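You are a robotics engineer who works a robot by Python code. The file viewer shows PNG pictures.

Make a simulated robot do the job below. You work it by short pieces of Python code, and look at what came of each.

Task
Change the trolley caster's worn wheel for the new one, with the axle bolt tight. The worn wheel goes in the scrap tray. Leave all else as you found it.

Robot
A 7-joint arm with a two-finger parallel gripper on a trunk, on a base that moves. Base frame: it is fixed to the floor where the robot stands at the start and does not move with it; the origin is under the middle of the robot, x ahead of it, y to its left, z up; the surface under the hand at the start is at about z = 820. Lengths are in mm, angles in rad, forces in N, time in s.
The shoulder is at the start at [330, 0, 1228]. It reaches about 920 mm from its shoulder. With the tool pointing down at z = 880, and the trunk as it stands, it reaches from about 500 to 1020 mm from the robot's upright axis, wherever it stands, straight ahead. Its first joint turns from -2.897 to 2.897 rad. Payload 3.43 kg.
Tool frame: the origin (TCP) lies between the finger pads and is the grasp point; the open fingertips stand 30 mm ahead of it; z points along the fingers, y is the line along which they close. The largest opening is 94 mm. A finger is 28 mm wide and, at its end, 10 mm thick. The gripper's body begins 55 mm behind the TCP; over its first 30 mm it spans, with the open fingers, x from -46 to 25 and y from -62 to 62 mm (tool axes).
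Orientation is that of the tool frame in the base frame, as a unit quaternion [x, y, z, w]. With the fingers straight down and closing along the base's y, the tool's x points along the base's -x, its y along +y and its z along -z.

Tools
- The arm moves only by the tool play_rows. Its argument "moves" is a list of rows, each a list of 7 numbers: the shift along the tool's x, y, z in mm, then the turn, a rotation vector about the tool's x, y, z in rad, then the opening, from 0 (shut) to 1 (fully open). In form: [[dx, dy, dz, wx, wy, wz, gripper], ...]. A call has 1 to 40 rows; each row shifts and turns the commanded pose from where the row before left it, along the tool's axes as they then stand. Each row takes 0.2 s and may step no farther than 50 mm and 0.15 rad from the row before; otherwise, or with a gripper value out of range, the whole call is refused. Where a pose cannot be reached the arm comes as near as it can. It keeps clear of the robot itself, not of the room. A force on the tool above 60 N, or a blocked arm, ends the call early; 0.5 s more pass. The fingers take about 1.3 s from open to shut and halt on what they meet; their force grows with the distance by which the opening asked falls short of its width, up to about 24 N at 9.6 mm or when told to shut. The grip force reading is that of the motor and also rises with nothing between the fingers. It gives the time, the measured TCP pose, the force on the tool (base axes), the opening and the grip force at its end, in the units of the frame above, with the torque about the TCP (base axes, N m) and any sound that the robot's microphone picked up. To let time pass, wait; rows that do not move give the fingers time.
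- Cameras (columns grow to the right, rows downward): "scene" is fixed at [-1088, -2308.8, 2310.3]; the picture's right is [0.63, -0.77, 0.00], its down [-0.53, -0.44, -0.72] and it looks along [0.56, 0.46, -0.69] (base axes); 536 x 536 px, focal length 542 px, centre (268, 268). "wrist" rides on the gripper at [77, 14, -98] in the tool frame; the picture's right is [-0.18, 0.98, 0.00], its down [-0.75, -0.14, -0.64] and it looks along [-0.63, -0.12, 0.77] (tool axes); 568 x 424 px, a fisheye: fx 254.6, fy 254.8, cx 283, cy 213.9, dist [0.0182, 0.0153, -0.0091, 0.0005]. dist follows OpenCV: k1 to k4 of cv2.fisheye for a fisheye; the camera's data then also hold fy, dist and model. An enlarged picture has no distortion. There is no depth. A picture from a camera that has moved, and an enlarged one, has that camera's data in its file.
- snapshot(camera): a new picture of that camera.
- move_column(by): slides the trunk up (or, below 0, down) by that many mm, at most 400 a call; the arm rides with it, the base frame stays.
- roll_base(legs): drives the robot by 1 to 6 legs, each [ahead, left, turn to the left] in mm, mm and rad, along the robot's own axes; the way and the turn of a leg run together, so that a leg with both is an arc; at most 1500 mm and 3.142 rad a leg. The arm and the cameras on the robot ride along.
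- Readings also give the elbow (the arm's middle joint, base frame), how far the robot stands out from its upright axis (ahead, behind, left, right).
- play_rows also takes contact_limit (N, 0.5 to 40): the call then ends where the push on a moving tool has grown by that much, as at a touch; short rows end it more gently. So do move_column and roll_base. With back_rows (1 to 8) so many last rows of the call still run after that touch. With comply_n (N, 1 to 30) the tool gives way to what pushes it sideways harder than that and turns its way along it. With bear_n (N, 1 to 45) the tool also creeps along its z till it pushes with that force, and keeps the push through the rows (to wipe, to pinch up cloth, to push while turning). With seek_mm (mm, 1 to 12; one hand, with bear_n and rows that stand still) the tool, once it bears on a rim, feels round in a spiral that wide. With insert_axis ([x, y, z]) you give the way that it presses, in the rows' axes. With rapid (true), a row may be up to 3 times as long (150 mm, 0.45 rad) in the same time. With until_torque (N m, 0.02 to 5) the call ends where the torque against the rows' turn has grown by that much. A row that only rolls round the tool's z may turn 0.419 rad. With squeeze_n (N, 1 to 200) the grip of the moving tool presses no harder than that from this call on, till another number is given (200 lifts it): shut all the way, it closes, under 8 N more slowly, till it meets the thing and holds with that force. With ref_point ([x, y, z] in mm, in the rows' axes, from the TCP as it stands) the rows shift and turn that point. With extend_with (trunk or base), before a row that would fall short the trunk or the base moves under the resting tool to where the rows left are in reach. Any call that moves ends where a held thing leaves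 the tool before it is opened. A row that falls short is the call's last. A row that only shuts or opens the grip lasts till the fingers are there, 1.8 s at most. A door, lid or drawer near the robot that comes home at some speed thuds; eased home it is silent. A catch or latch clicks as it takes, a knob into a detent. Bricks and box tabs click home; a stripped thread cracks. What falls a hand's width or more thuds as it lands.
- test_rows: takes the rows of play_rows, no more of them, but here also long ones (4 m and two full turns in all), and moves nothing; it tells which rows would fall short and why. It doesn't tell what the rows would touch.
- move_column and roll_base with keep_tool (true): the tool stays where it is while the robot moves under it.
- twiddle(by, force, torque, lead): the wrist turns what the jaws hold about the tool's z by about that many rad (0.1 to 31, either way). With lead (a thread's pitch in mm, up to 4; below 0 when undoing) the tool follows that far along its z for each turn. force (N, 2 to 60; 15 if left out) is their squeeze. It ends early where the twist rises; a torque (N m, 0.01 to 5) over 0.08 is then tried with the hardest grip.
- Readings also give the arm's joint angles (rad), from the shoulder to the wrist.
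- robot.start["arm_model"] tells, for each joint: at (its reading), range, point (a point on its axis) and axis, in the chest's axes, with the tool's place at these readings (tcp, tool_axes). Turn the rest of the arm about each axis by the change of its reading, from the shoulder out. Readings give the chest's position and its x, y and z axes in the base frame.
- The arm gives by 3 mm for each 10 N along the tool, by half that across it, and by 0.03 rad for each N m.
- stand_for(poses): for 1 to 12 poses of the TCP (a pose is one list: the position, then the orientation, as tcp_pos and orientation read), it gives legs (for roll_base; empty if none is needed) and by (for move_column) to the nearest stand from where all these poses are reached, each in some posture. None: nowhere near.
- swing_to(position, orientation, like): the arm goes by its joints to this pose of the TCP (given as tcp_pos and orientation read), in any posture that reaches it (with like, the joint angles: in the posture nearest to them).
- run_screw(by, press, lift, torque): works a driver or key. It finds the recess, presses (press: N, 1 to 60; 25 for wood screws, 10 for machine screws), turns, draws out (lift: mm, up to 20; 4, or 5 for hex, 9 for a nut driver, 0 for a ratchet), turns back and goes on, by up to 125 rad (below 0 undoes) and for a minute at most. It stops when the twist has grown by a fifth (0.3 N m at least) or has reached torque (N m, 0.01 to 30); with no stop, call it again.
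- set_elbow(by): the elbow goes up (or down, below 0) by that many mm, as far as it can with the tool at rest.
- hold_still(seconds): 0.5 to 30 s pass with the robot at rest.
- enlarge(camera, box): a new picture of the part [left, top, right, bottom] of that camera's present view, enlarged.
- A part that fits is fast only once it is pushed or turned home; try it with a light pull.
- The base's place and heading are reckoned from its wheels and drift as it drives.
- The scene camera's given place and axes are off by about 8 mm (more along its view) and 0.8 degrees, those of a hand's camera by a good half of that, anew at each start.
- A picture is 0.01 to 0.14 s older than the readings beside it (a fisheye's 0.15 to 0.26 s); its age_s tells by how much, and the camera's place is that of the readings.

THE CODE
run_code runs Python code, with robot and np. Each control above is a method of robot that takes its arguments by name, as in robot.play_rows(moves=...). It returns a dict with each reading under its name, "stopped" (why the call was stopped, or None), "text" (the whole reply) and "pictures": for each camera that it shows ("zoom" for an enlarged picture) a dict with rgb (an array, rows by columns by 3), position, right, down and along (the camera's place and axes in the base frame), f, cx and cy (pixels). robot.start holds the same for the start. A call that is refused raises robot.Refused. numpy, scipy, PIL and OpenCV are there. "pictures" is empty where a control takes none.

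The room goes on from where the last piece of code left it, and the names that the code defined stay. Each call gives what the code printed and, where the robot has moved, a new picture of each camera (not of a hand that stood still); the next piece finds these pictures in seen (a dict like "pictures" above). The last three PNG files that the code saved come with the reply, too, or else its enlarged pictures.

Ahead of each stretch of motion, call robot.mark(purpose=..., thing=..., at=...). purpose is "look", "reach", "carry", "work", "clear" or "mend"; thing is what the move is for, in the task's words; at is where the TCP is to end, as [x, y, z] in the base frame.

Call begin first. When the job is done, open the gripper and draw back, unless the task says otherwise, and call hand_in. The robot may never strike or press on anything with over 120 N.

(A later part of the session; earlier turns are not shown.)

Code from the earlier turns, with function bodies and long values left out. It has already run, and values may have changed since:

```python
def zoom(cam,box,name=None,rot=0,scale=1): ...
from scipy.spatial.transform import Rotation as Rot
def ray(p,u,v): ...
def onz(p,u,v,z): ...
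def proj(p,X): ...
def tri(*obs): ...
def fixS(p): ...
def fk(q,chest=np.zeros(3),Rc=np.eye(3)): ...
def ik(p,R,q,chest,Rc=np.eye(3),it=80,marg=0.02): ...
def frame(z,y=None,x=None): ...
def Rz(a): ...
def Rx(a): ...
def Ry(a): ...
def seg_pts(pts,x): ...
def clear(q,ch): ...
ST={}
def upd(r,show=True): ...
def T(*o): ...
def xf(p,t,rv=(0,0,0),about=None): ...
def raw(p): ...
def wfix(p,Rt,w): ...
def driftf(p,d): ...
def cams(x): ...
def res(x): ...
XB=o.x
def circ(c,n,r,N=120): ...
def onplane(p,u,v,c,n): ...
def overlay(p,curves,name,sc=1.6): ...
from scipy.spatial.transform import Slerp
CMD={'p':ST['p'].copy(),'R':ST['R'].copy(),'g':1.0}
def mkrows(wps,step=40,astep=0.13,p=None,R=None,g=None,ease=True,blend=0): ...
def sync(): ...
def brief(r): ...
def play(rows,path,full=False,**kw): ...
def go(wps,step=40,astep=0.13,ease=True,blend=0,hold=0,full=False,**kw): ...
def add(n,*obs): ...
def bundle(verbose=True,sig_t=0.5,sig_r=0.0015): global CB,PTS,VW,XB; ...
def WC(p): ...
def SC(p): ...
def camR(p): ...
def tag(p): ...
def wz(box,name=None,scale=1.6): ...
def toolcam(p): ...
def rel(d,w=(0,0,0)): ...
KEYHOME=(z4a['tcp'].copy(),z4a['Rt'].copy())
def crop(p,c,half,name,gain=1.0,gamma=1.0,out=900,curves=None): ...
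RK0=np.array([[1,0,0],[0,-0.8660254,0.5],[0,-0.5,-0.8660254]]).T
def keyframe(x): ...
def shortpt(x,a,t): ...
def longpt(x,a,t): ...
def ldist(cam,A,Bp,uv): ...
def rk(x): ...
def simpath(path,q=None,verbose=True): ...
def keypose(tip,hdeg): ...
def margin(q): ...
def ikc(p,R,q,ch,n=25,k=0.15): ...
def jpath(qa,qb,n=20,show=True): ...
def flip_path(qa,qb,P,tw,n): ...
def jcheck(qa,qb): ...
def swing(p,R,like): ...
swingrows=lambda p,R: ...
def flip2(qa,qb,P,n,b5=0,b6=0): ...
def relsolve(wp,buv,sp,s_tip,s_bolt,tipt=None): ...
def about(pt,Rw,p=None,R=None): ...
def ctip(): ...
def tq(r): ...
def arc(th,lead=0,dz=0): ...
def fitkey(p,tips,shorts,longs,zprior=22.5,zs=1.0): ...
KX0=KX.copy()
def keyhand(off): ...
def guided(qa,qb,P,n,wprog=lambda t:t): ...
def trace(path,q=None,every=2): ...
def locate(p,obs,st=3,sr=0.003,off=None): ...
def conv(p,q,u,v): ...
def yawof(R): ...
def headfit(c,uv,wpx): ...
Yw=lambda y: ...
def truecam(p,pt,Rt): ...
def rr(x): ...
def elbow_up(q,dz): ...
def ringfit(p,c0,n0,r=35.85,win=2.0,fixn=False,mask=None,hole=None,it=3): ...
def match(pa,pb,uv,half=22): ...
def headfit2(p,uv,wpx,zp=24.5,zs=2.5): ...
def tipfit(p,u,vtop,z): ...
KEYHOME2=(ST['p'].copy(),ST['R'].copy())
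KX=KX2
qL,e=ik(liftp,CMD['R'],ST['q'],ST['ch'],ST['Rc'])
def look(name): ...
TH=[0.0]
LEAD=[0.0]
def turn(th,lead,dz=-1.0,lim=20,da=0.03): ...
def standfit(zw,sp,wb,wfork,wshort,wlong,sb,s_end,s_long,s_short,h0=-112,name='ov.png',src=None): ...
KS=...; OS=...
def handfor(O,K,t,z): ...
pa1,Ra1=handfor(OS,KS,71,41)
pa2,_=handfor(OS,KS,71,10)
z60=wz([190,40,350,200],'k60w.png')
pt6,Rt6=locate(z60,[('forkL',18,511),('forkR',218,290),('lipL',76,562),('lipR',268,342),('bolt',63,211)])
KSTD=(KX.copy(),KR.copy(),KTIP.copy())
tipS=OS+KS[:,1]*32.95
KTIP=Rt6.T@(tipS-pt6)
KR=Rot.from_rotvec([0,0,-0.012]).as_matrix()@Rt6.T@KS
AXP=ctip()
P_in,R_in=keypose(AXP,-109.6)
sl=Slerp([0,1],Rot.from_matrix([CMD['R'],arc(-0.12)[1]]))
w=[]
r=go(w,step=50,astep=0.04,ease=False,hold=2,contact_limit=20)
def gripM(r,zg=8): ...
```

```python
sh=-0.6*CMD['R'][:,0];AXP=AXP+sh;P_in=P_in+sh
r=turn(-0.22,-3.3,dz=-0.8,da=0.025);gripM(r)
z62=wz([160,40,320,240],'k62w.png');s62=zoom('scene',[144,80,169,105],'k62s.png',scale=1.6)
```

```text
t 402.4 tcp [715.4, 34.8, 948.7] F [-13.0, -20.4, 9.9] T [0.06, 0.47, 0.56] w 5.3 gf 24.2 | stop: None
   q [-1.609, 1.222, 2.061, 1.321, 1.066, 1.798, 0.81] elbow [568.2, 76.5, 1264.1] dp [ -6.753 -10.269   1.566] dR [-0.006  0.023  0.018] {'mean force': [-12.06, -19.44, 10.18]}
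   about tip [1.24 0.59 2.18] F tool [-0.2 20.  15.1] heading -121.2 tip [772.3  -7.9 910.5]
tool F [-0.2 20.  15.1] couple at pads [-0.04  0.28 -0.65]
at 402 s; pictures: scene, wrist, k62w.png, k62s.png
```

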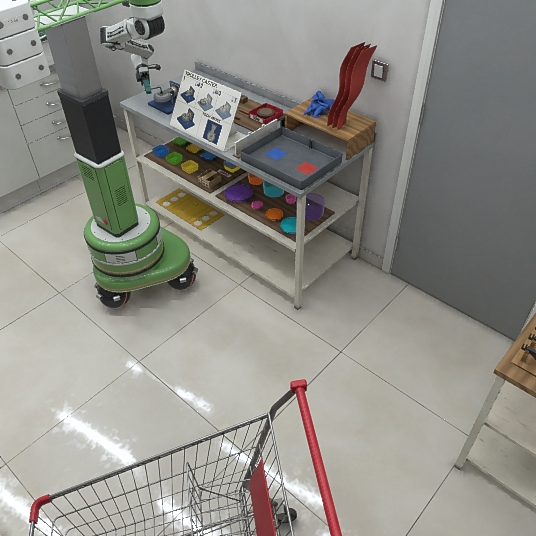

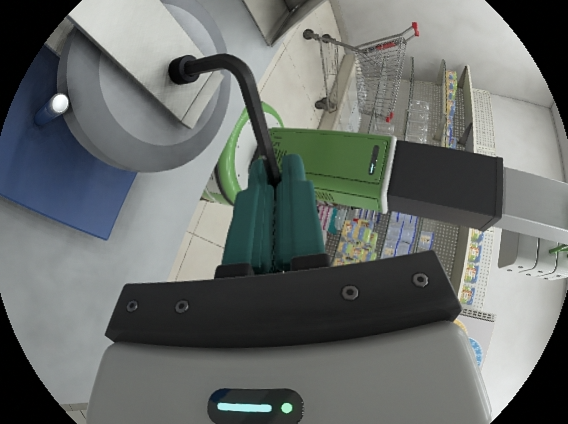

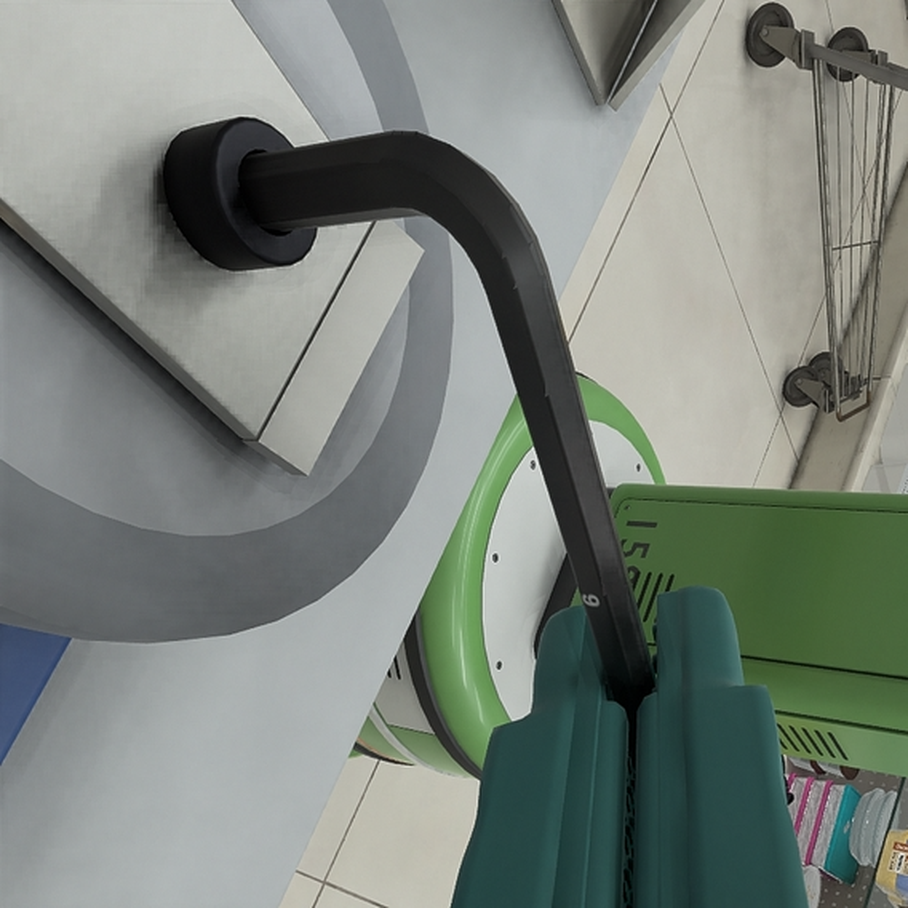

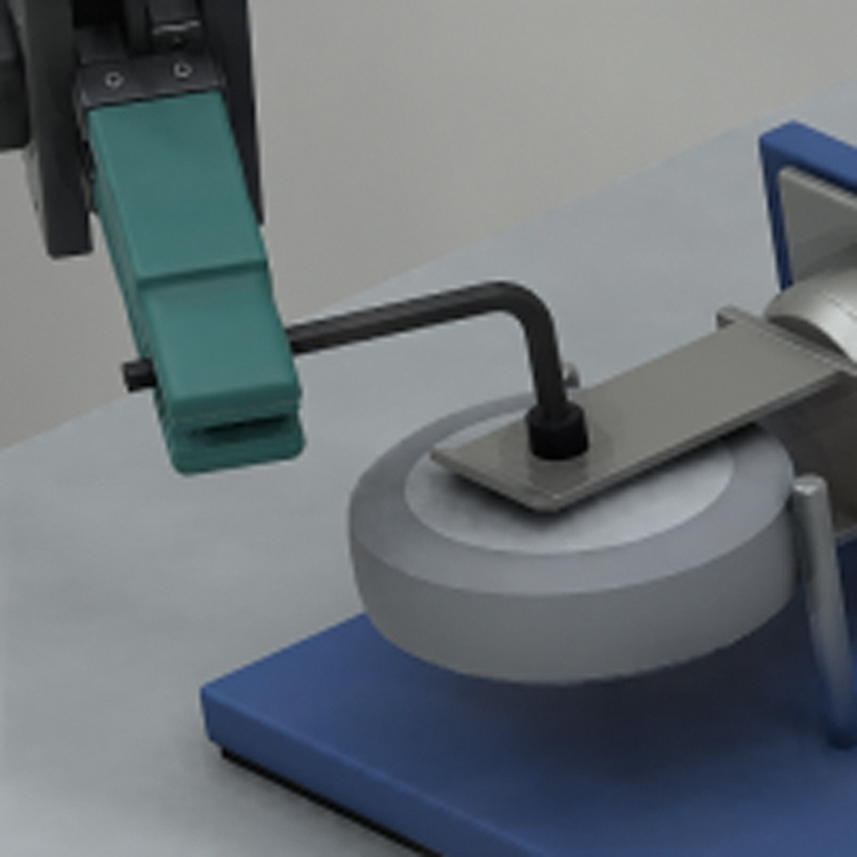

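```python
print(r['text'])
r=turn(-0.12,-1.8,dz=-0.5,da=0.035);gripM(r)
print([l for l in r['text'].split('\n') if 'sound' in l or 'heard' in l])
z63=wz([160,40,320,240],'k63w.png');s63=zoom('scene',[144,80,169,105],'k63s.png',scale=1.6)
```

```text
clock: 402.4
tcp_pos: [715.4, 34.8, 948.7]
orientation: [0.83, -0.233, -0.142, 0.487]
ft_force: [-13.0, -20.4, 9.9]
mean force: [-12.06, -19.44, 10.18]
ft_torque: [0.06, 0.47, 0.56]
gripper_width: 5.3
grasp_force: 24.2
joint angles: [-1.609, 1.222, 2.061, 1.321, 1.066, 1.798, 0.81]
elbow: [568.2, 76.5, 1264.1]
joints allow a turn about the tool's z of: [2.269, -4.014]
trunk travel left (down, up): [-601.0, 9.0]
robot x, y, heading: [219.0, -267.5, 0.002]
stands out: [671.0, 451.0, 509.0, 325.0]
chest position: [548.3, -269.7, 1406.7]
chest axes: [[1.0, 0.0, 0.0003], [0.0, 1.0, 0.0005], [-0.0003, -0.0005, 1.0]]
t 403.6 tcp [714.8, 35.4, 946.3] F [-4.0, -6.0, 2.7] T [-0.06, 0.18, -0.18] w 5.2 gf 23.9 | stop: None
   q [-1.649, 1.218, 2.053, 1.335, 1.044, 1.768, 0.78] elbow [555.6, 76.2, 1264.2] dp [-2.327 -2.586 -1.134] dR [-0.006  0.008 -0.007] {'mean force': [-3.95, -5.93, 3.34]}
   about tip [0.29 0.23 0.33] F tool [-0.8  6.4  4.5] heading -116.9 tip [775.3  -2.9 908.9]
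tool F [-0.8  6.4  4.5] couple at pads [-0.09 -0.22 -0.03]
[]
at 404 s; pictures: scene, wrist, k63w.png, k63s.png
```

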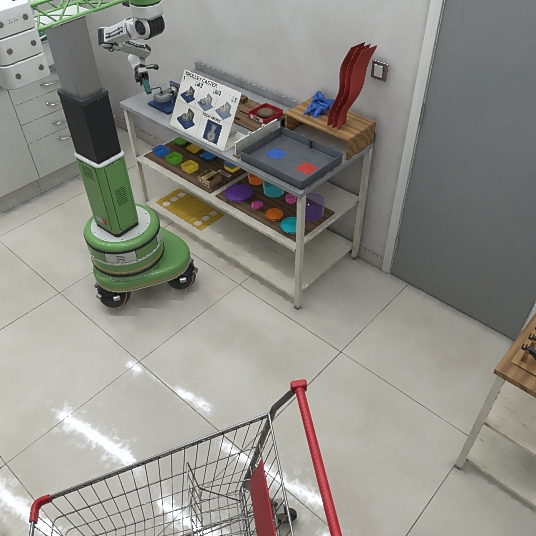

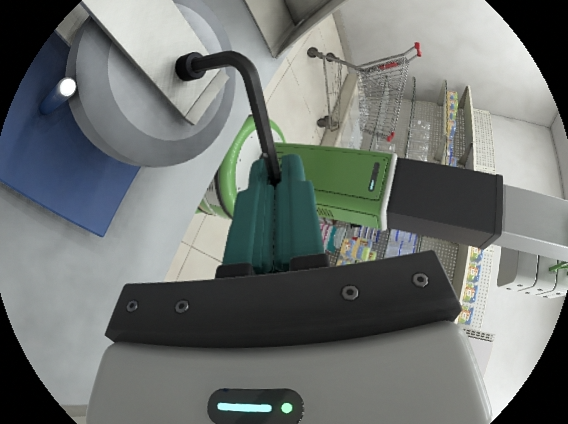

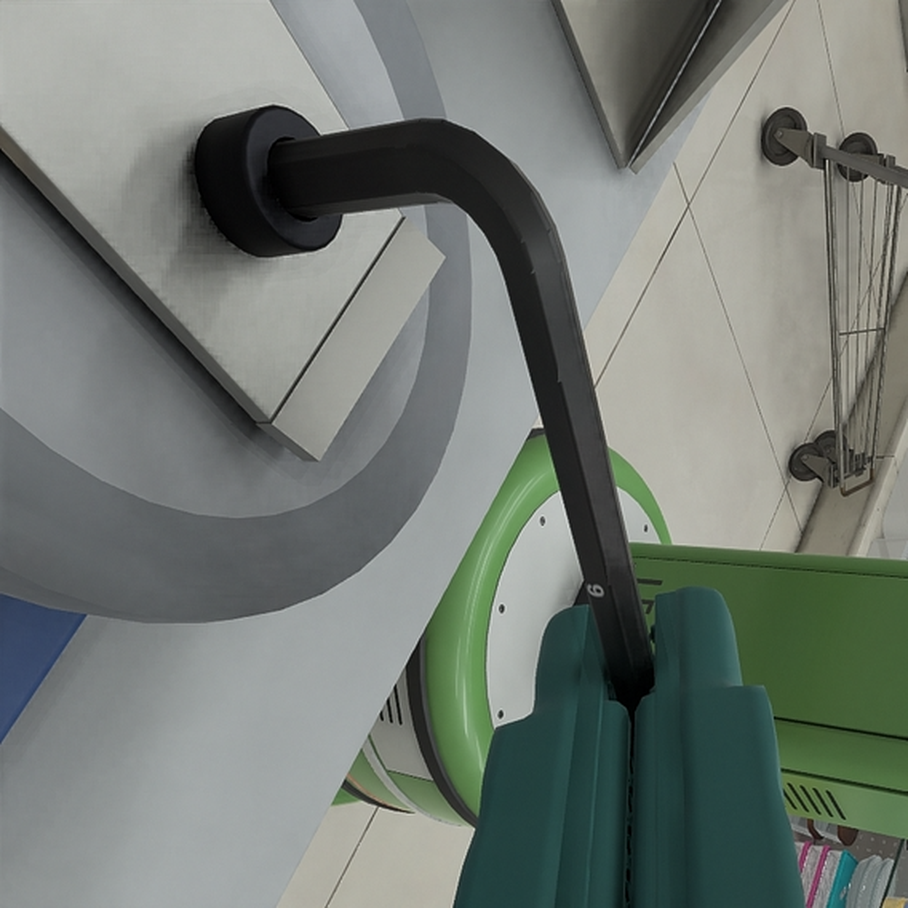

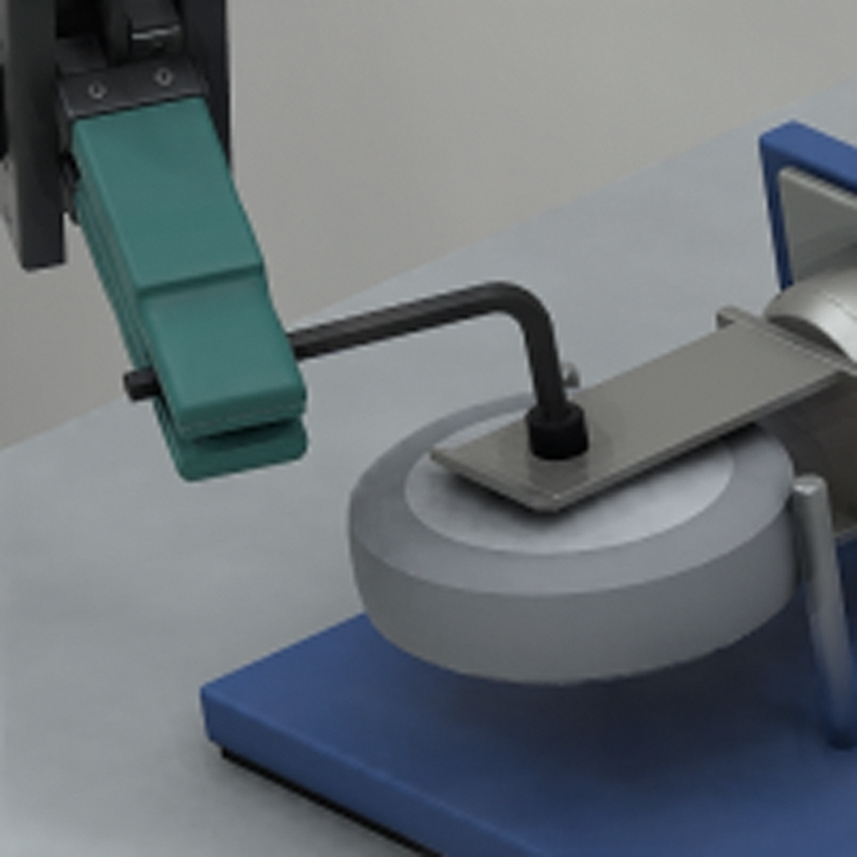

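```python
pstd=pa2+Ra1@np.array([26,-1.2,-15.8])
robot.mark(purpose='work',thing='axle bolt',at=[float(v) for v in pa2])
r=go([(pa2,Ra1,0)],step=3,astep=0.04,ease=False,hold=2,contact_limit=15);tq(r);gripM(r)
F_=np.linalg.norm(r.get('mean force',r['ft_force']));print(F_)
if F_<5 and not r['stopped']:
    robot.mark(purpose='mend',thing='hex key',at=[float(v) for v in pstd])
    r=upd(robot.play_rows(moves=[[0,0,0,0,0,0,0.17]]),False);CMD['g']=0.17;brief(r)
    r=go([(pstd,Ra1,0.17)],step=8,ease=False,hold=2,contact_limit=3)
z64=wz([190,70,350,230],'k64w.png');s64=zoom('scene',[144,80,169,105],'k64s.png',scale=1.6)
```

```text
t 405.2 tcp [707.4, 28.3, 942.7] F [-3.0, 1.1, 0.5] T [-0.04, 0.04, -0.02] w 5.2 gf 23.6 | stop: None
   q [-1.766, 1.213, 2.044, 1.419, 1.03, 1.663, 0.754] elbow [517.6, 71.6, 1259.3] dp [-2.489  0.285 -0.102] dR [0.004 0.003 0.004] {'mean force': [-2.6, 1.43, 0.69]}
   about tip [-0.07  0.   -0.04] F tool [-2.9  0.5 -0.9] heading -109.0 tip [775.4  -0.9 910.4]
tool F [-2.9  0.5 -0.9] couple at pads [-0.05 -0.   -0.01]
3.0464733709651886
t 406.1 tcp [709.5, 27.9, 942.9] F [-0.3, -0.1, 0.2] T [0.01, 0.04, -0.02] w 16.5 gf 0.0 | stop: None
   q [-1.766, 1.213, 2.044, 1.421, 1.028, 1.662, 0.752] elbow [514.0, 70.7, 1259.5] dp [-0.389 -0.115  0.098] dR [0.004 0.005 0.003] {'mean force': [-1.57, 0.74, 0.25]}
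t 407.9 tcp [736.0, 31.9, 951.4] F [-0.4, 0.7, 0.2] T [-0.01, 0.0, 0.01] w 16.5 gf 0.1 | stop: None
   q [-1.7, 1.216, 2.002, 1.368, 1.002, 1.681, 0.737] elbow [542.2, 72.9, 1261.9] dp [-2.498 -0.848 -0.687] dR [0.003 0.005 0.002] {'mean force': [0.45, 0.42, -0.21]}
at 408 s; pictures: scene, wrist, k64w.png, k64s.png
```

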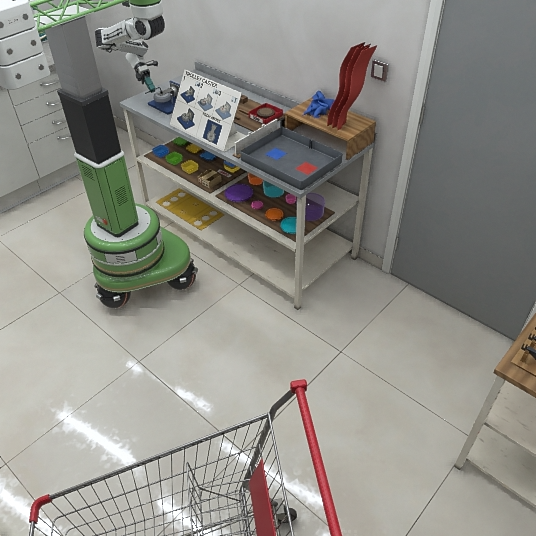

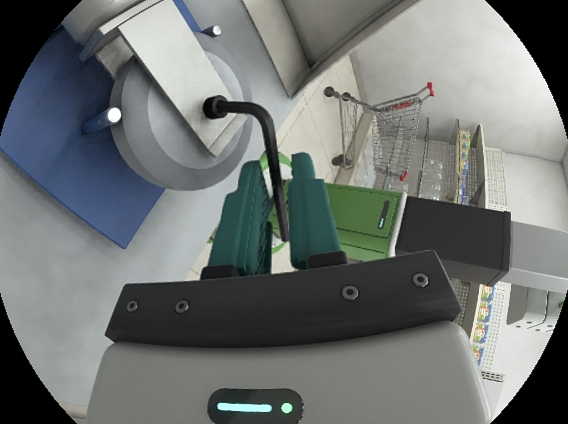

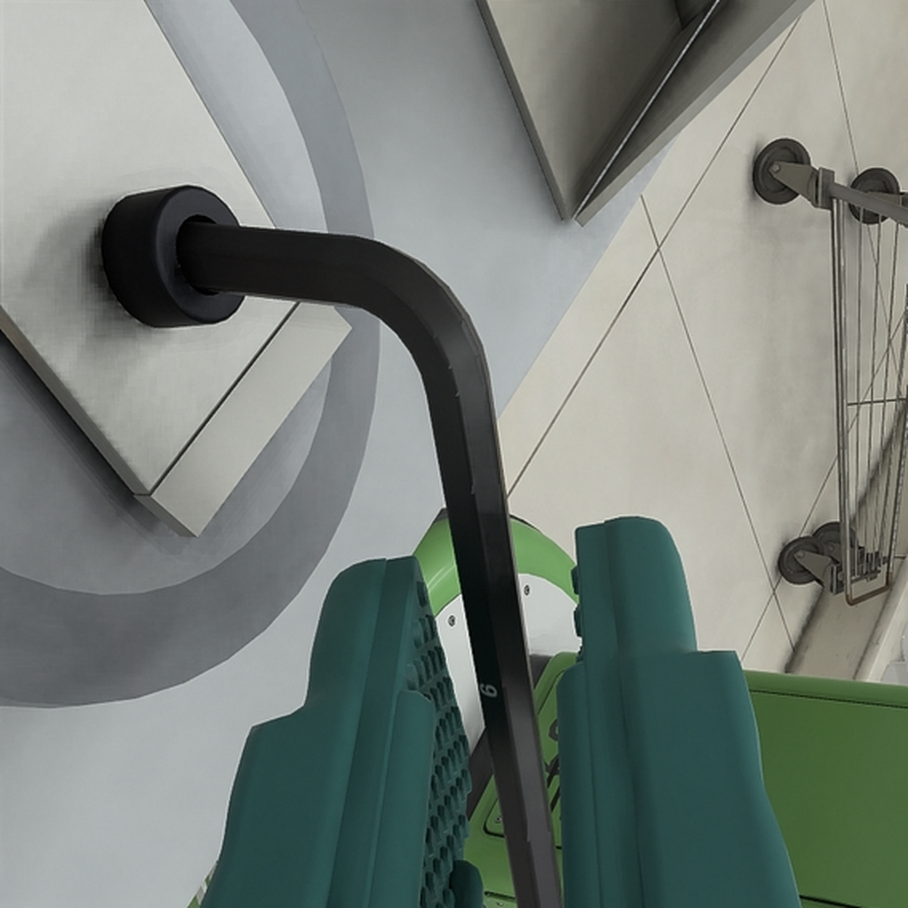

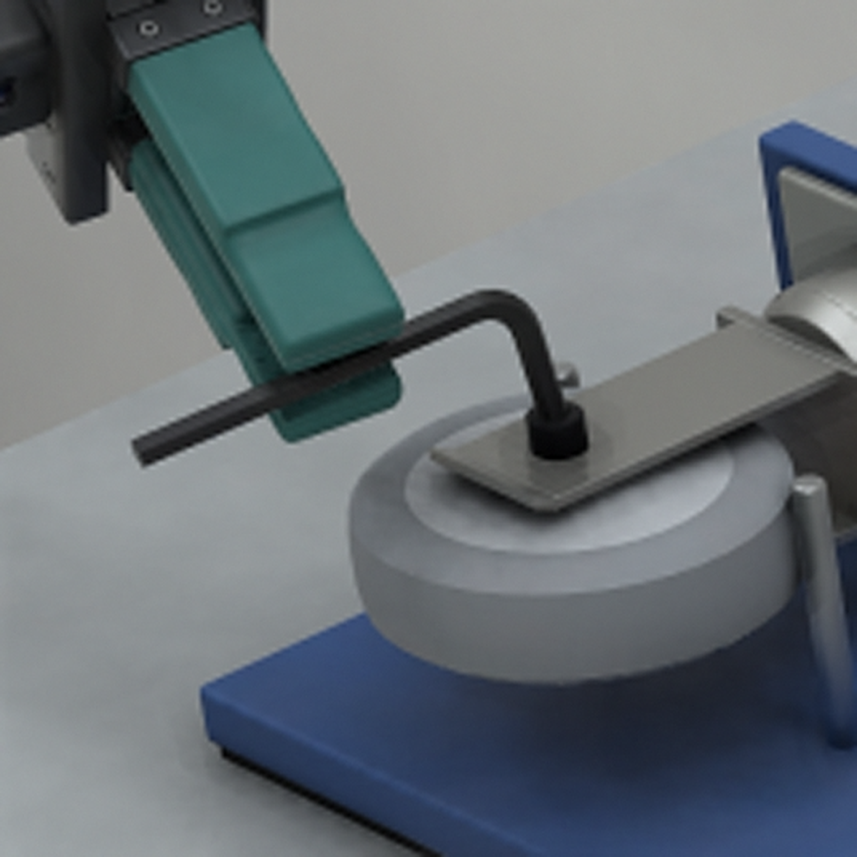

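```python
z64=wz([190,70,350,230],'k64w.png')
ptS,RtS,OS,KS=standfit(z64,s64,np.array([198,254.]),[('forkL',(146,494)),('lipR',(352,325)),('lipL',(193,537))],
   [(1,(260,227)),(1,(340,234)),(-1,(260,296)),(-1,(330,303))],[(1,(445,495)),(1,(485,730)),(1,(510,880)),(-1,(505,490)),(-1,(535,715)),(-1,(558,870))],(556,414),np.array([138,452.]),[(250,402),(440,322)],[(530,345),(550,400)],src='k64w.png')
print(Rot.from_matrix(RtS.T@KS@RK0.T).as_rotvec())
```

```text
x [  -0.07    -0.07    -2.599 -109.995   -0.001   -0.153    0.54    -0.426   -0.581   91.095] res [ 0.8 -0.8 -0.4  0.  -1.   0.9 -0.1 -0.3  0.1  0.4 -0.4 -0.8 -0.4 -0.2  0.2  0.2  0.6 -0.4 -0.1 -0.4  0.8 -0.1 -1.4  0.4 -0.2 -0.2  1.2  0.3 -0.2 -0.3  0.2
 -0. ]
true tcp [736.268  31.733 951.173] O [771.718  -2.589 943.625] long dir [-0.929  0.338 -0.152] short dir [ 0.143 -0.053 -0.988]
0 [44.3  1.4 23. ]
20 [24.3  0.  23.8]
45 [-0.6 -1.7 24.7]
58 [-13.6  -2.6  25.2]
72 [-27.5  -3.6  25.7]
88 [-43.5  -4.7  26.3]
[-0.029  0.036  0.071]
at 408 s; pictures: k64w.png, ov.png
```

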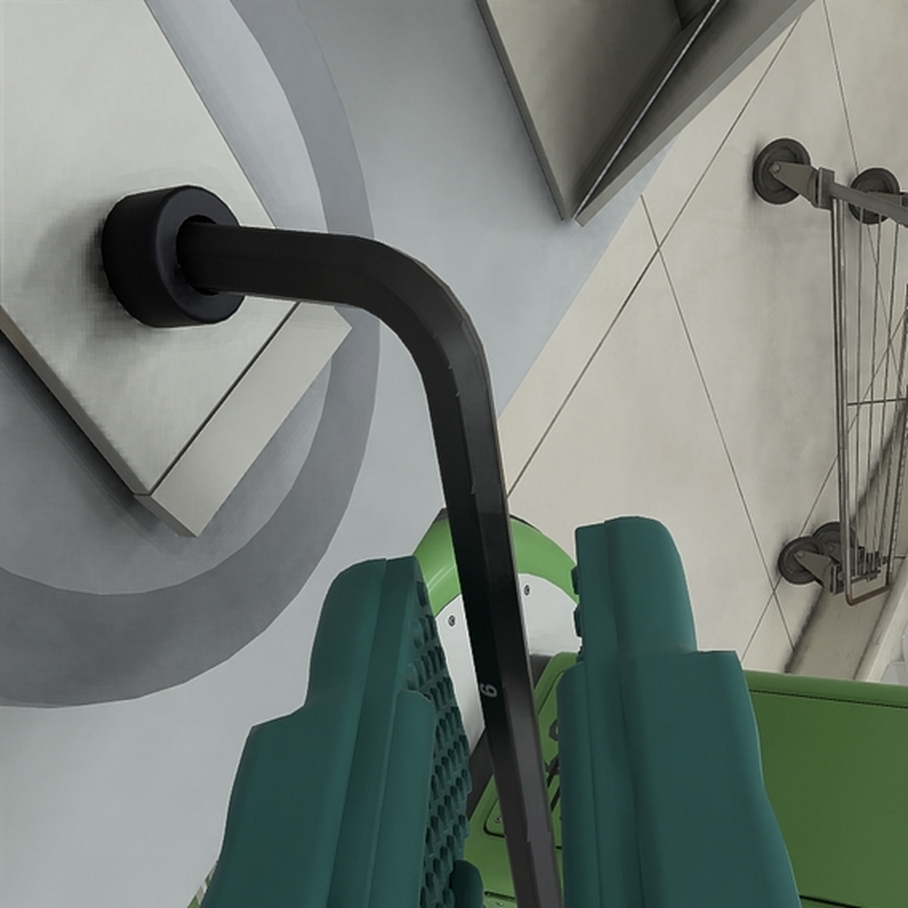

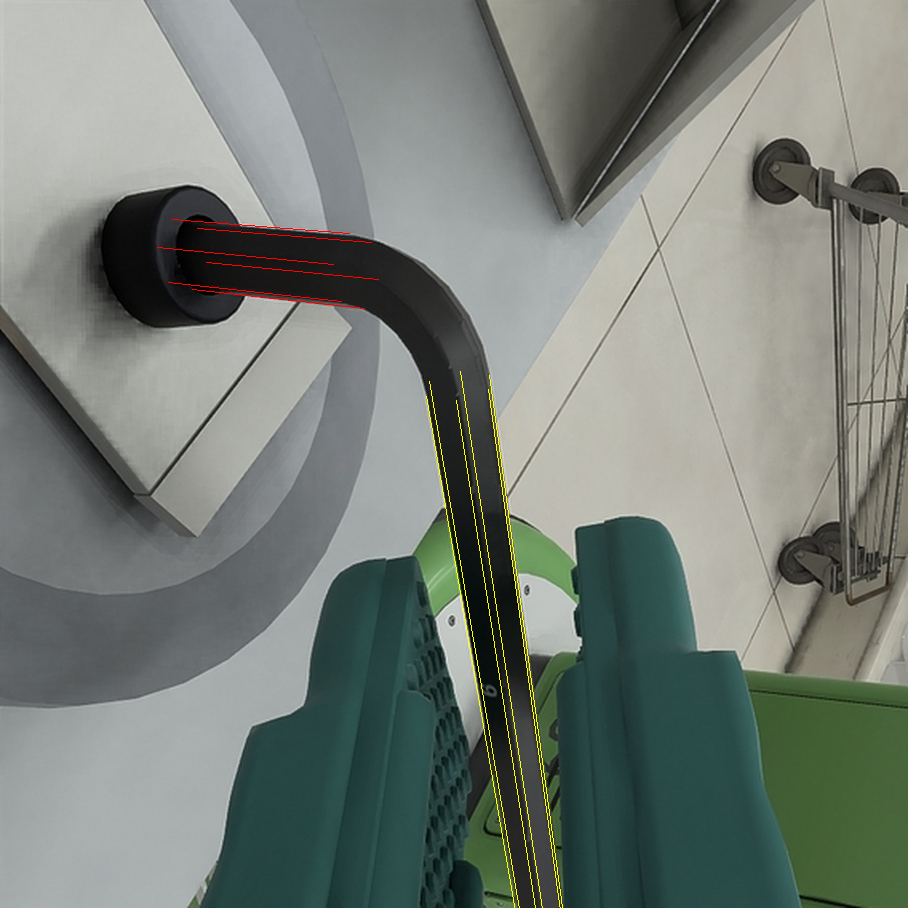

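```python
r=go([(CMD['p']+CMD['R']@np.array([0,-0.7,1.6]),None,0.17)],ease=False)
r=upd(robot.play_rows(moves=[[0,0,0,0,0,0,0],[0,0,0,0,0,0,0],[0,0,0,0,0,0,0]]),False);CMD['g']=0;brief(r);gripM(r,23)
z65=wz([205,85,295,175],'k65w.png');s65=zoom('scene',[144,80,169,105],'k65s.png',scale=1.6)
```

```text
t 408.3 tcp [736.1, 31.0, 951.0] F [-0.7, -0.3, 0.0] T [0.03, 0.02, 0.03] w 16.5 gf 0.0 | stop: None
   q [-1.7, 1.215, 2.004, 1.37, 1.004, 1.679, 0.737] elbow [537.9, 74.9, 1261.2] dp [-2.169 -0.77   0.341] dR [0.003 0.005 0.002] {}
t 409.5 tcp [737.0, 30.6, 951.4] F [0.0, -0.7, 1.2] T [-0.1, -0.05, -0.04] w 5.6 gf 23.7 | stop: None
   q [-1.698, 1.211, 2.002, 1.367, 1.0, 1.682, 0.742] elbow [539.5, 76.7, 1262.8] dp [-1.269 -1.17   0.741] dR [-0.002  0.001 -0.002] {'mean force': [0.27, -0.16, 1.03]}
tool F [ 0.4  0.9 -0.5] couple at pads [-0.06  0.    0.09]
at 410 s; pictures: scene, wrist, k65w.png, k65s.png
```

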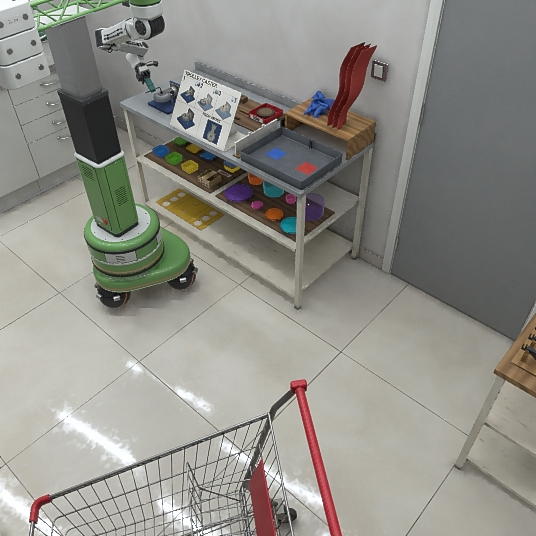

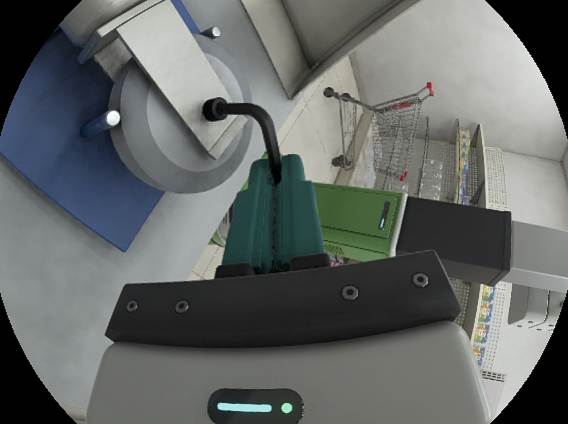

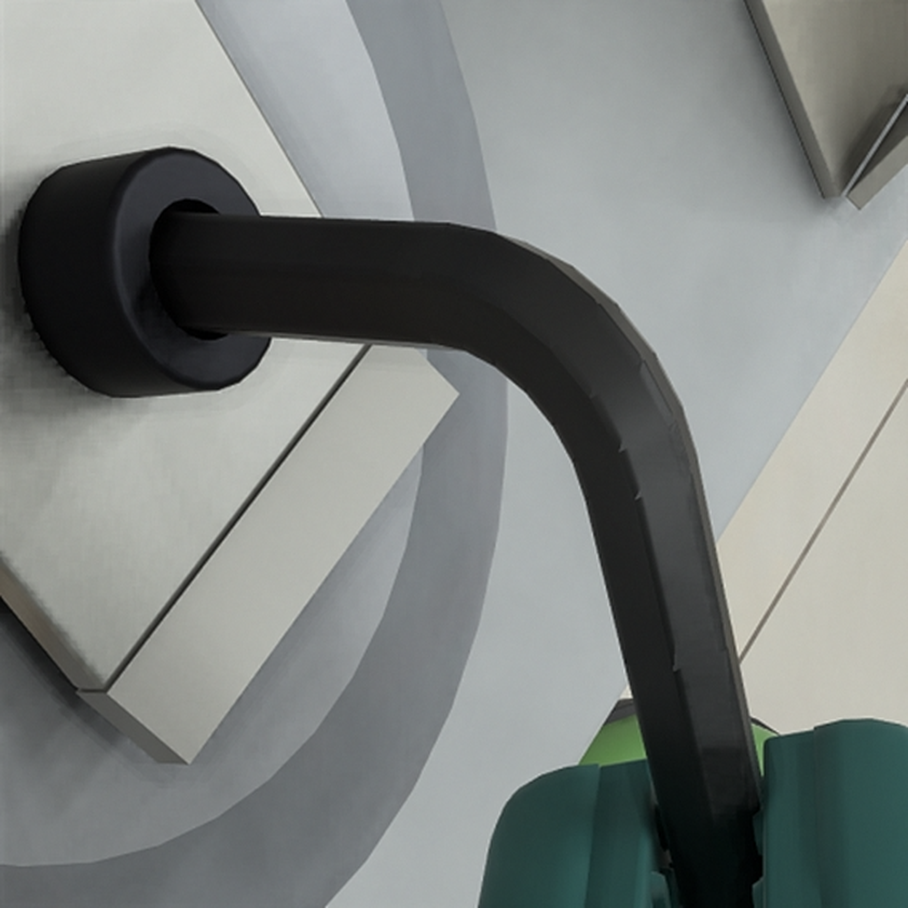

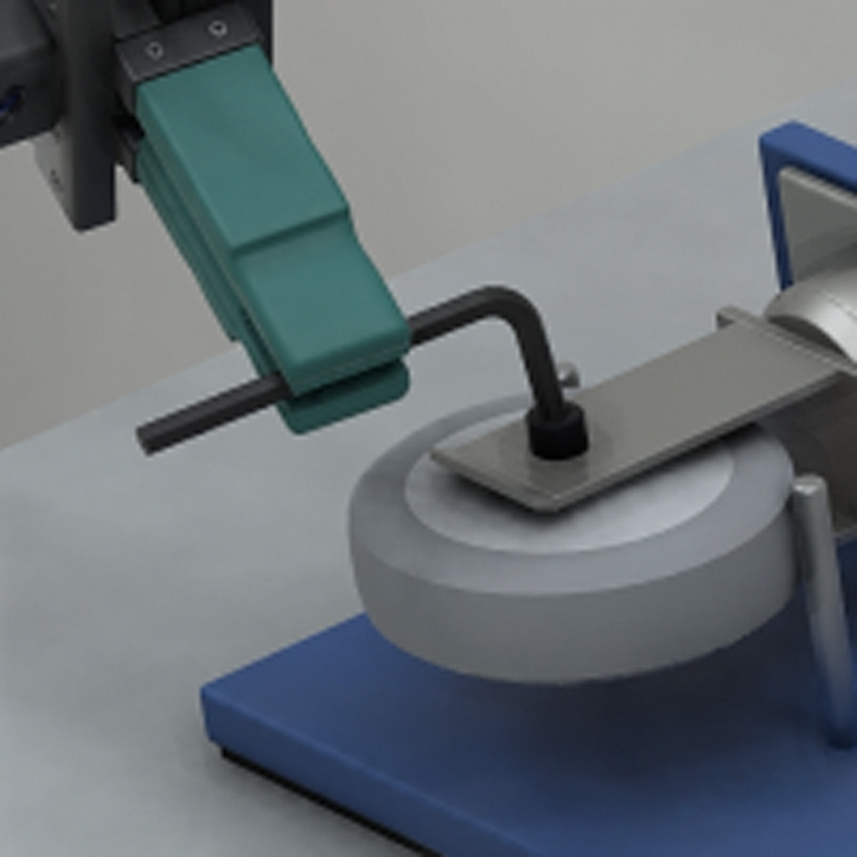

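```python
robot.mark(purpose='carry',thing='hex key',at=[949.,-449.,866.])
pc=CMD['p'].copy()
r=go([(pc+[-0.5,0.2,6],None,0,3),(pc+[0,0,24],None,0,9)],ease=False,hold=2,contact_limit=8)
z66=wz([205,85,295,175],'k66w.png');z66b=wz([160,80,240,150],'k66b.png');s66=zoom('scene',[150,80,175,105],'k66s.png',scale=1.6)
```

```text
t 411.4 tcp [737.3, 32.3, 974.9] F [1.1, -0.2, 0.1] T [0.01, -0.01, 0.01] w 5.6 gf 23.4 | stop: None
   q [-1.723, 1.257, 1.99, 1.435, 0.972, 1.686, 0.702] elbow [530.5, 82.3, 1277.3] dp [-0.969  0.53   0.241] dR [0.001 0.001 0.003] {'mean force': [-0.27, -0.07, -0.17]}
at 411 s; pictures: scene, wrist, k66w.png, k66b.png, k66s.png
```

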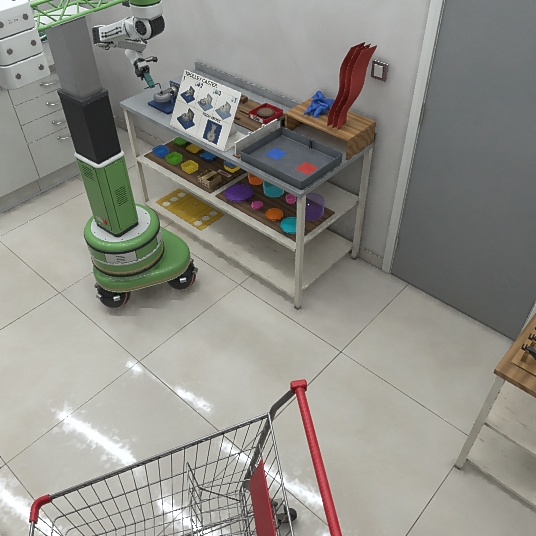

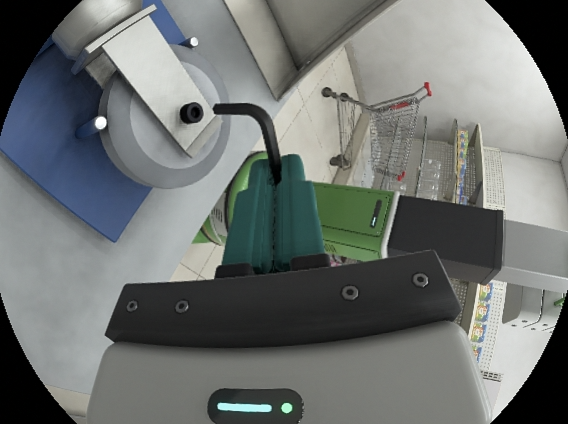

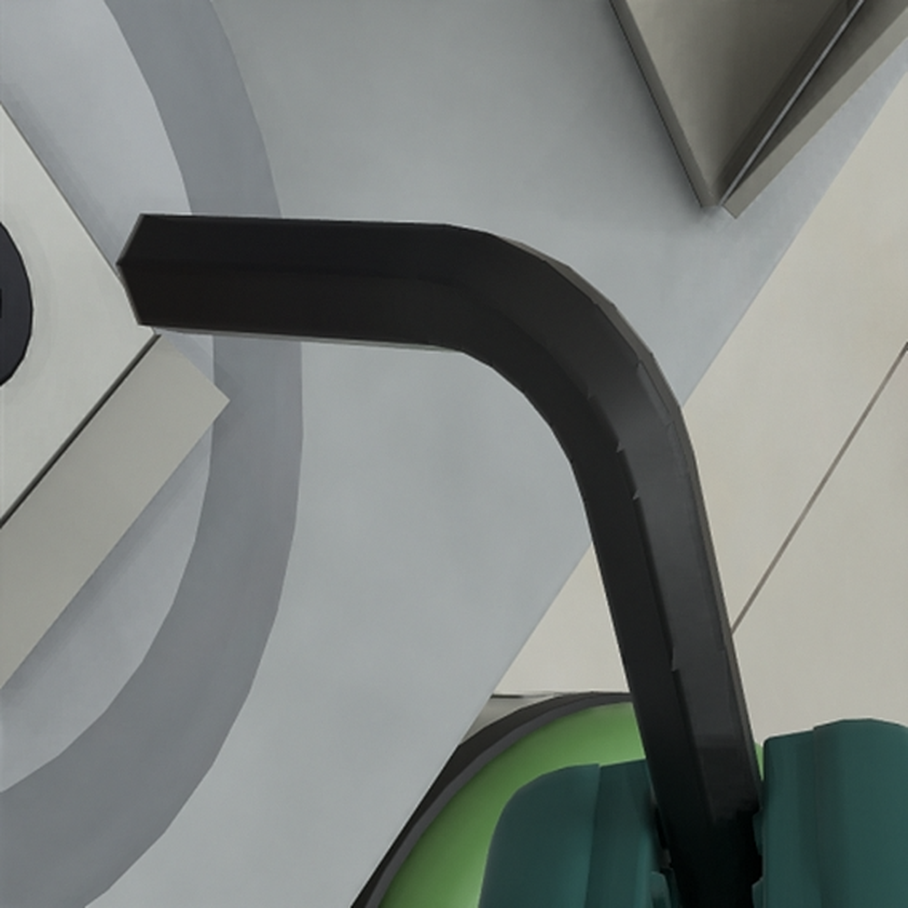

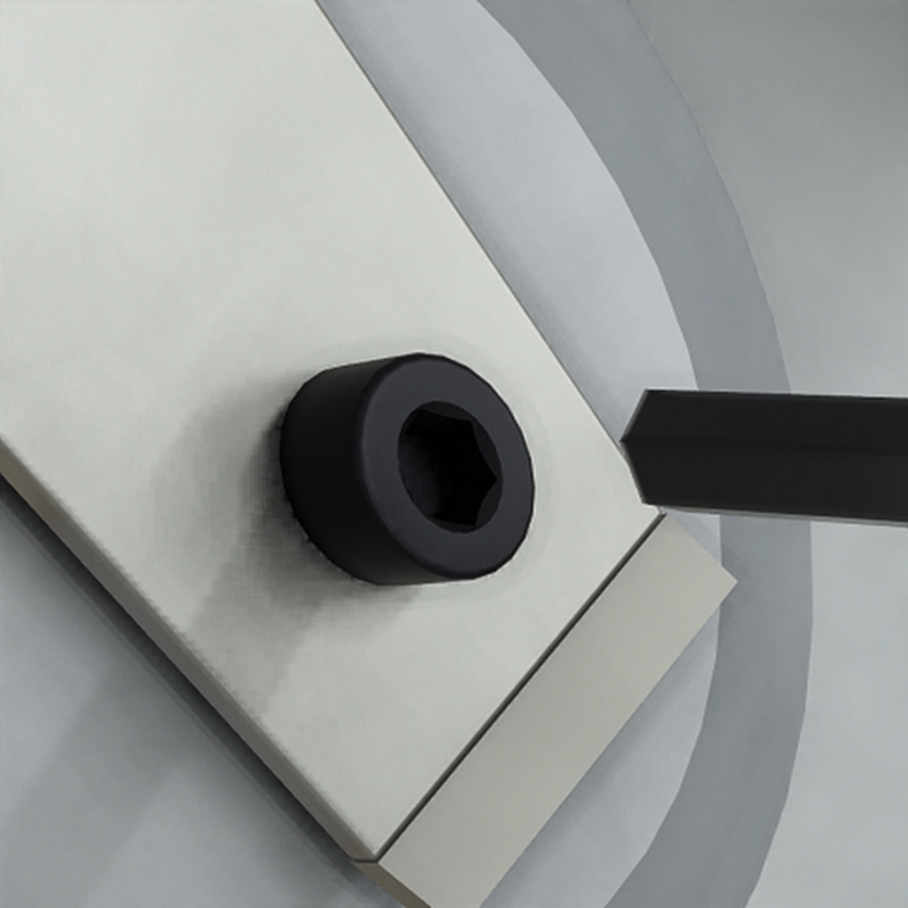

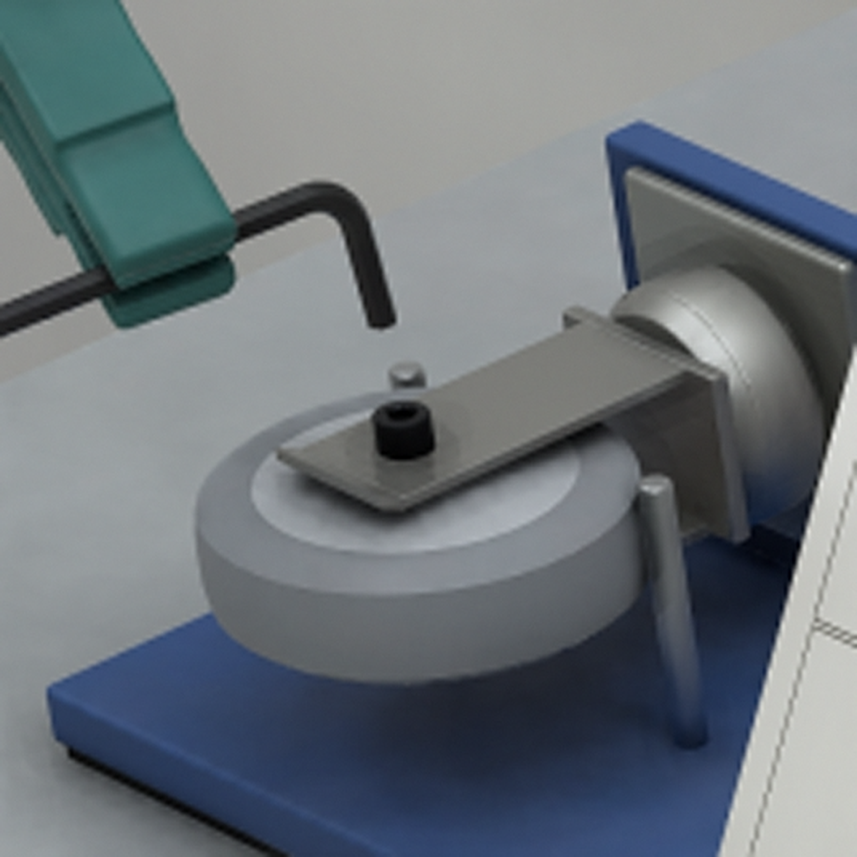

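```python
cw=wfix(z66b,z66b['Rt'],XB[6:12]);Bc=onz(cw,451/1.6,467/1.6,913.7)
for uv in [(471,420),(498,479),(475,527),(428,516)]:
    X=onz(cw,uv[0]/1.6,uv[1]/1.6,913.7-0.25)-Bc;print(uv,np.hypot(*X[:2]).round(2),np.degrees(np.arctan2(X[1],X[0]))%60)
KX=KSTD[0].copy()
KX=fitkey(z66,[(0,(144,214)),(60,(117,264)),(120,(142,324))],[(0,(440,224)),(120,(420,343))],[(120,(593,550)),(120,(645,760)),(0,(712,550)),(0,(752,750))],zprior=22.8,zs=0.8)
ko,KR=keyframe(KX);KTIP=ko+KR[:,1]*KX[2];print(KTIP)
# original key pose on the rails
o0,K0=keyframe(KX0);Ow0=KEYHOME[0]+KEYHOME[1]@o0;Kw0=KEYHOME[1]@K0;print('orig',Ow0,Kw0)
o2,K2=keyframe(KSTD[0]);print('second',KEYHOME2[0]+KEYHOME2[1]@o2 if True else 0,KEYHOME2[1]@K2)
```

```text
(471, 420) 3.61 40.8618520574104
(498, 479) 3.67 40.16907348017031
(475, 527) 3.71 39.5939232658568
(428, 516) 3.56 43.20914530760378
[44.37  22.324 32.912 -0.053  0.048  0.692  0.007] 8.404830051569764
[ 45.401 -26.903  40.23 ]
orig [ 992.032 -437.644  845.244] [[ 0.998  0.068 -0.006]
 [-0.068  0.998  0.009]
 [ 0.006 -0.009  1.   ]]
second [ 993.321 -451.516  845.751] [[ 0.998  0.068  0.003]
 [-0.068  0.998  0.014]
 [-0.002 -0.014  1.   ]]
at 411 s; pictures: none, as the robot has not moved
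```

```python
Kt=Rz(np.radians(-3.8));Ot=np.array([993.2,-438.0,845.5])
Rdn=Kt@KR.T;pdn=Ot-Rdn@ko;print(pdn,Rdn)
pup=pdn+[0,6,72]
qU,e=ik(pup,Rdn,qL,ST['ch'],ST['Rc']);print(qU,e)
qa_=ST['q'].copy()
Pw=[(0,CMD['p']),(0.1,(765,22,1015)),(0.26,(865,-40,1035)),(0.58,(947,-240,1020)),(0.88,(949,-415,985)),(1,pup)]
out,Q=guided(qa_,qU,Pw,24)
out[-1]=(pup,Rdn)
wps=[(p_,R_,0) for p_,R_ in out]+[(pdn+[0,0,12],Rdn,0,22)]
rows,path=mkrows(wps,step=40,astep=0.13,blend=0.6)
trace(path);simpath(path);print([ (p_+R_@KTIP).round() for p_,R_,g in path[:10]]);print(robot.test_rows(moves=rows)['text'])
```

```text
[ 949.191 -448.06   866.226] [[ 0.999 -0.05  -0.012]
 [-0.035 -0.837  0.546]
 [-0.037 -0.545 -0.838]]
[-0.153  1.206  2.047  1.668  1.935  1.741 -1.64 ] 5.266366999476598e-06
[742.  31. 984.] [-0.29 -0.78 -0.55] [-1.7   1.29  1.99  1.47  0.99  1.68  0.66] 373 183 955
[ 767.   21. 1014.] [-0.46 -0.62 -0.63] [-1.59  1.4   2.01  1.62  1.05  1.66  0.48] 346 176 982
[ 818.   -5. 1029.] [-0.58 -0.41 -0.7 ] [-1.4   1.46  2.02  1.68  1.12  1.65  0.29] 311 158 994
[ 874.  -52. 1035.] [-0.64 -0.17 -0.75] [-1.18  1.51  2.04  1.72  1.2   1.64  0.06] 278 132 999
[ 914. -120. 1031.] [-0.62  0.06 -0.79] [-0.97  1.52  2.06  1.78  1.29  1.61 -0.21] 253 99 996
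[ 940. -194. 1025.] [-0.53  0.24 -0.81] [-0.76  1.53  2.08  1.82  1.38  1.59 -0.47] 244 105 991
[ 948. -272. 1016.] [-0.39  0.38 -0.84] [-0.57  1.52  2.11  1.87  1.49  1.57 -0.77] 242 105 982
[ 948. -351. 1005.] [-0.23  0.46 -0.86] [-0.37  1.49  2.12  1.88  1.59  1.57 -1.06] 225 105 969
[ 949. -413.  985.] [-0.08  0.5  -0.86] [-0.2   1.44  2.14  1.83  1.71  1.57 -1.38] 193 110 949
[ 949. -439.  946.] [-0.02  0.54 -0.84] [-0.09  1.36  2.18  1.7   1.78  1.58 -1.65] 171 121 912
[ 949. -446.  902.] [-0.01  0.55 -0.84] [-0.04  1.28  2.21  1.57  1.82  1.53 -1.66] 156 131 868
[ 949. -448.  878.] [-0.01  0.55 -0.84] [-0.01  1.23  2.23  1.49  1.84  1.5  -1.64] 148 142 844
rows 23 err 0.0001 arm-card 148 hand-card 99 margin 0.33 q [-0.008  1.234  2.226  1.495  1.84   1.501 -1.644] elbow [ 892.092 -295.851 1262.546]
[array([779.,  -4., 941.]), array([783.,  -6., 954.]), array([793., -10., 962.]), array([811., -17., 967.]), array([837., -28., 970.]), array([865., -43., 971.]), array([889., -63., 971.]), array([910., -88., 969.]), array([ 930., -117.,  967.]), array([ 948., -148.,  965.])]
every row is in reach
at 411 s; pictures: scene, wrist
```

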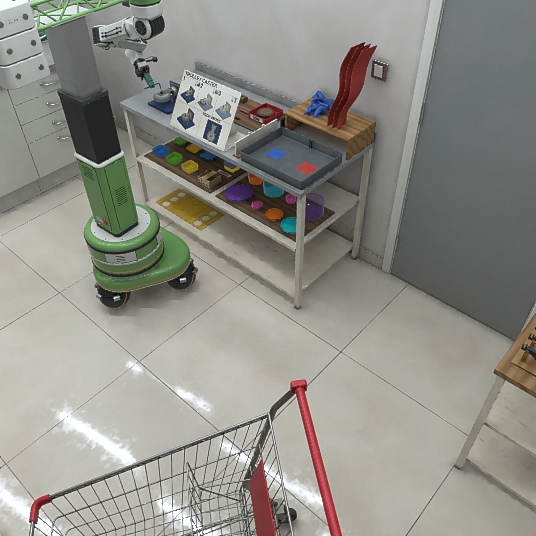

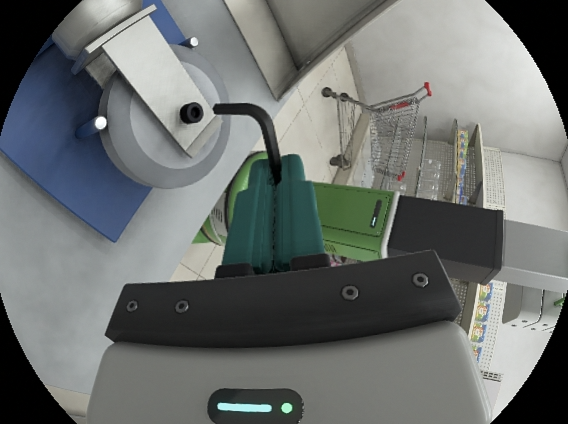

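```python
KX[3]=-0.025;KX[4]=0.04;KX[1]=22.6;ko,KR=keyframe(KX);KTIP=ko+KR[:,1]*KX[2]
Rdn=Kt@KR.T;pdn=Ot-Rdn@ko;pup=pdn+[0,6,72];out[-1]=(pup,Rdn)
wps=[(p_,R_,0) for p_,R_ in out]+[(pdn+[0,0,12],Rdn,0,22)]
robot.mark(purpose='carry',thing='hex key',at=[float(v) for v in pdn])
r=go(wps,step=40,astep=0.13,blend=0.6,hold=2)
z67=wz([130,50,360,260],'k67w.png')
cw=wfix(z67,z67['Rt'],XB[6:12])
for n in ['r1c','r1d','r2a','r2b','peg','r1a','r1b']:print(n,proj(cw,PTS[n])*1.6)
```

```text
t 416.5 tcp [949.7, -449.0, 875.9] F [-0.3, -1.0, -0.2] T [0.01, 0.03, 0.01] w 5.6 gf 23.7 | stop: None
   q [-0.059, 1.182, 2.162, 1.513, 1.92, 1.552, -1.627] elbow [889.3, -276.8, 1247.2] dp [ 0.657 -1.538 -2.591] dR [0.004 0.005 0.002] {'mean force': [0.04, 0.05, 0.07]}
r1c [504.813 659.823]
r1d [492.309 622.873]
r2a [753.728 373.168]
r2b [748.347 286.813]
peg [173.435 509.014]
r1a [779.835 730.673]
r1b [777.83  690.453]
at 417 s; pictures: scene, wrist, k67w.png
```

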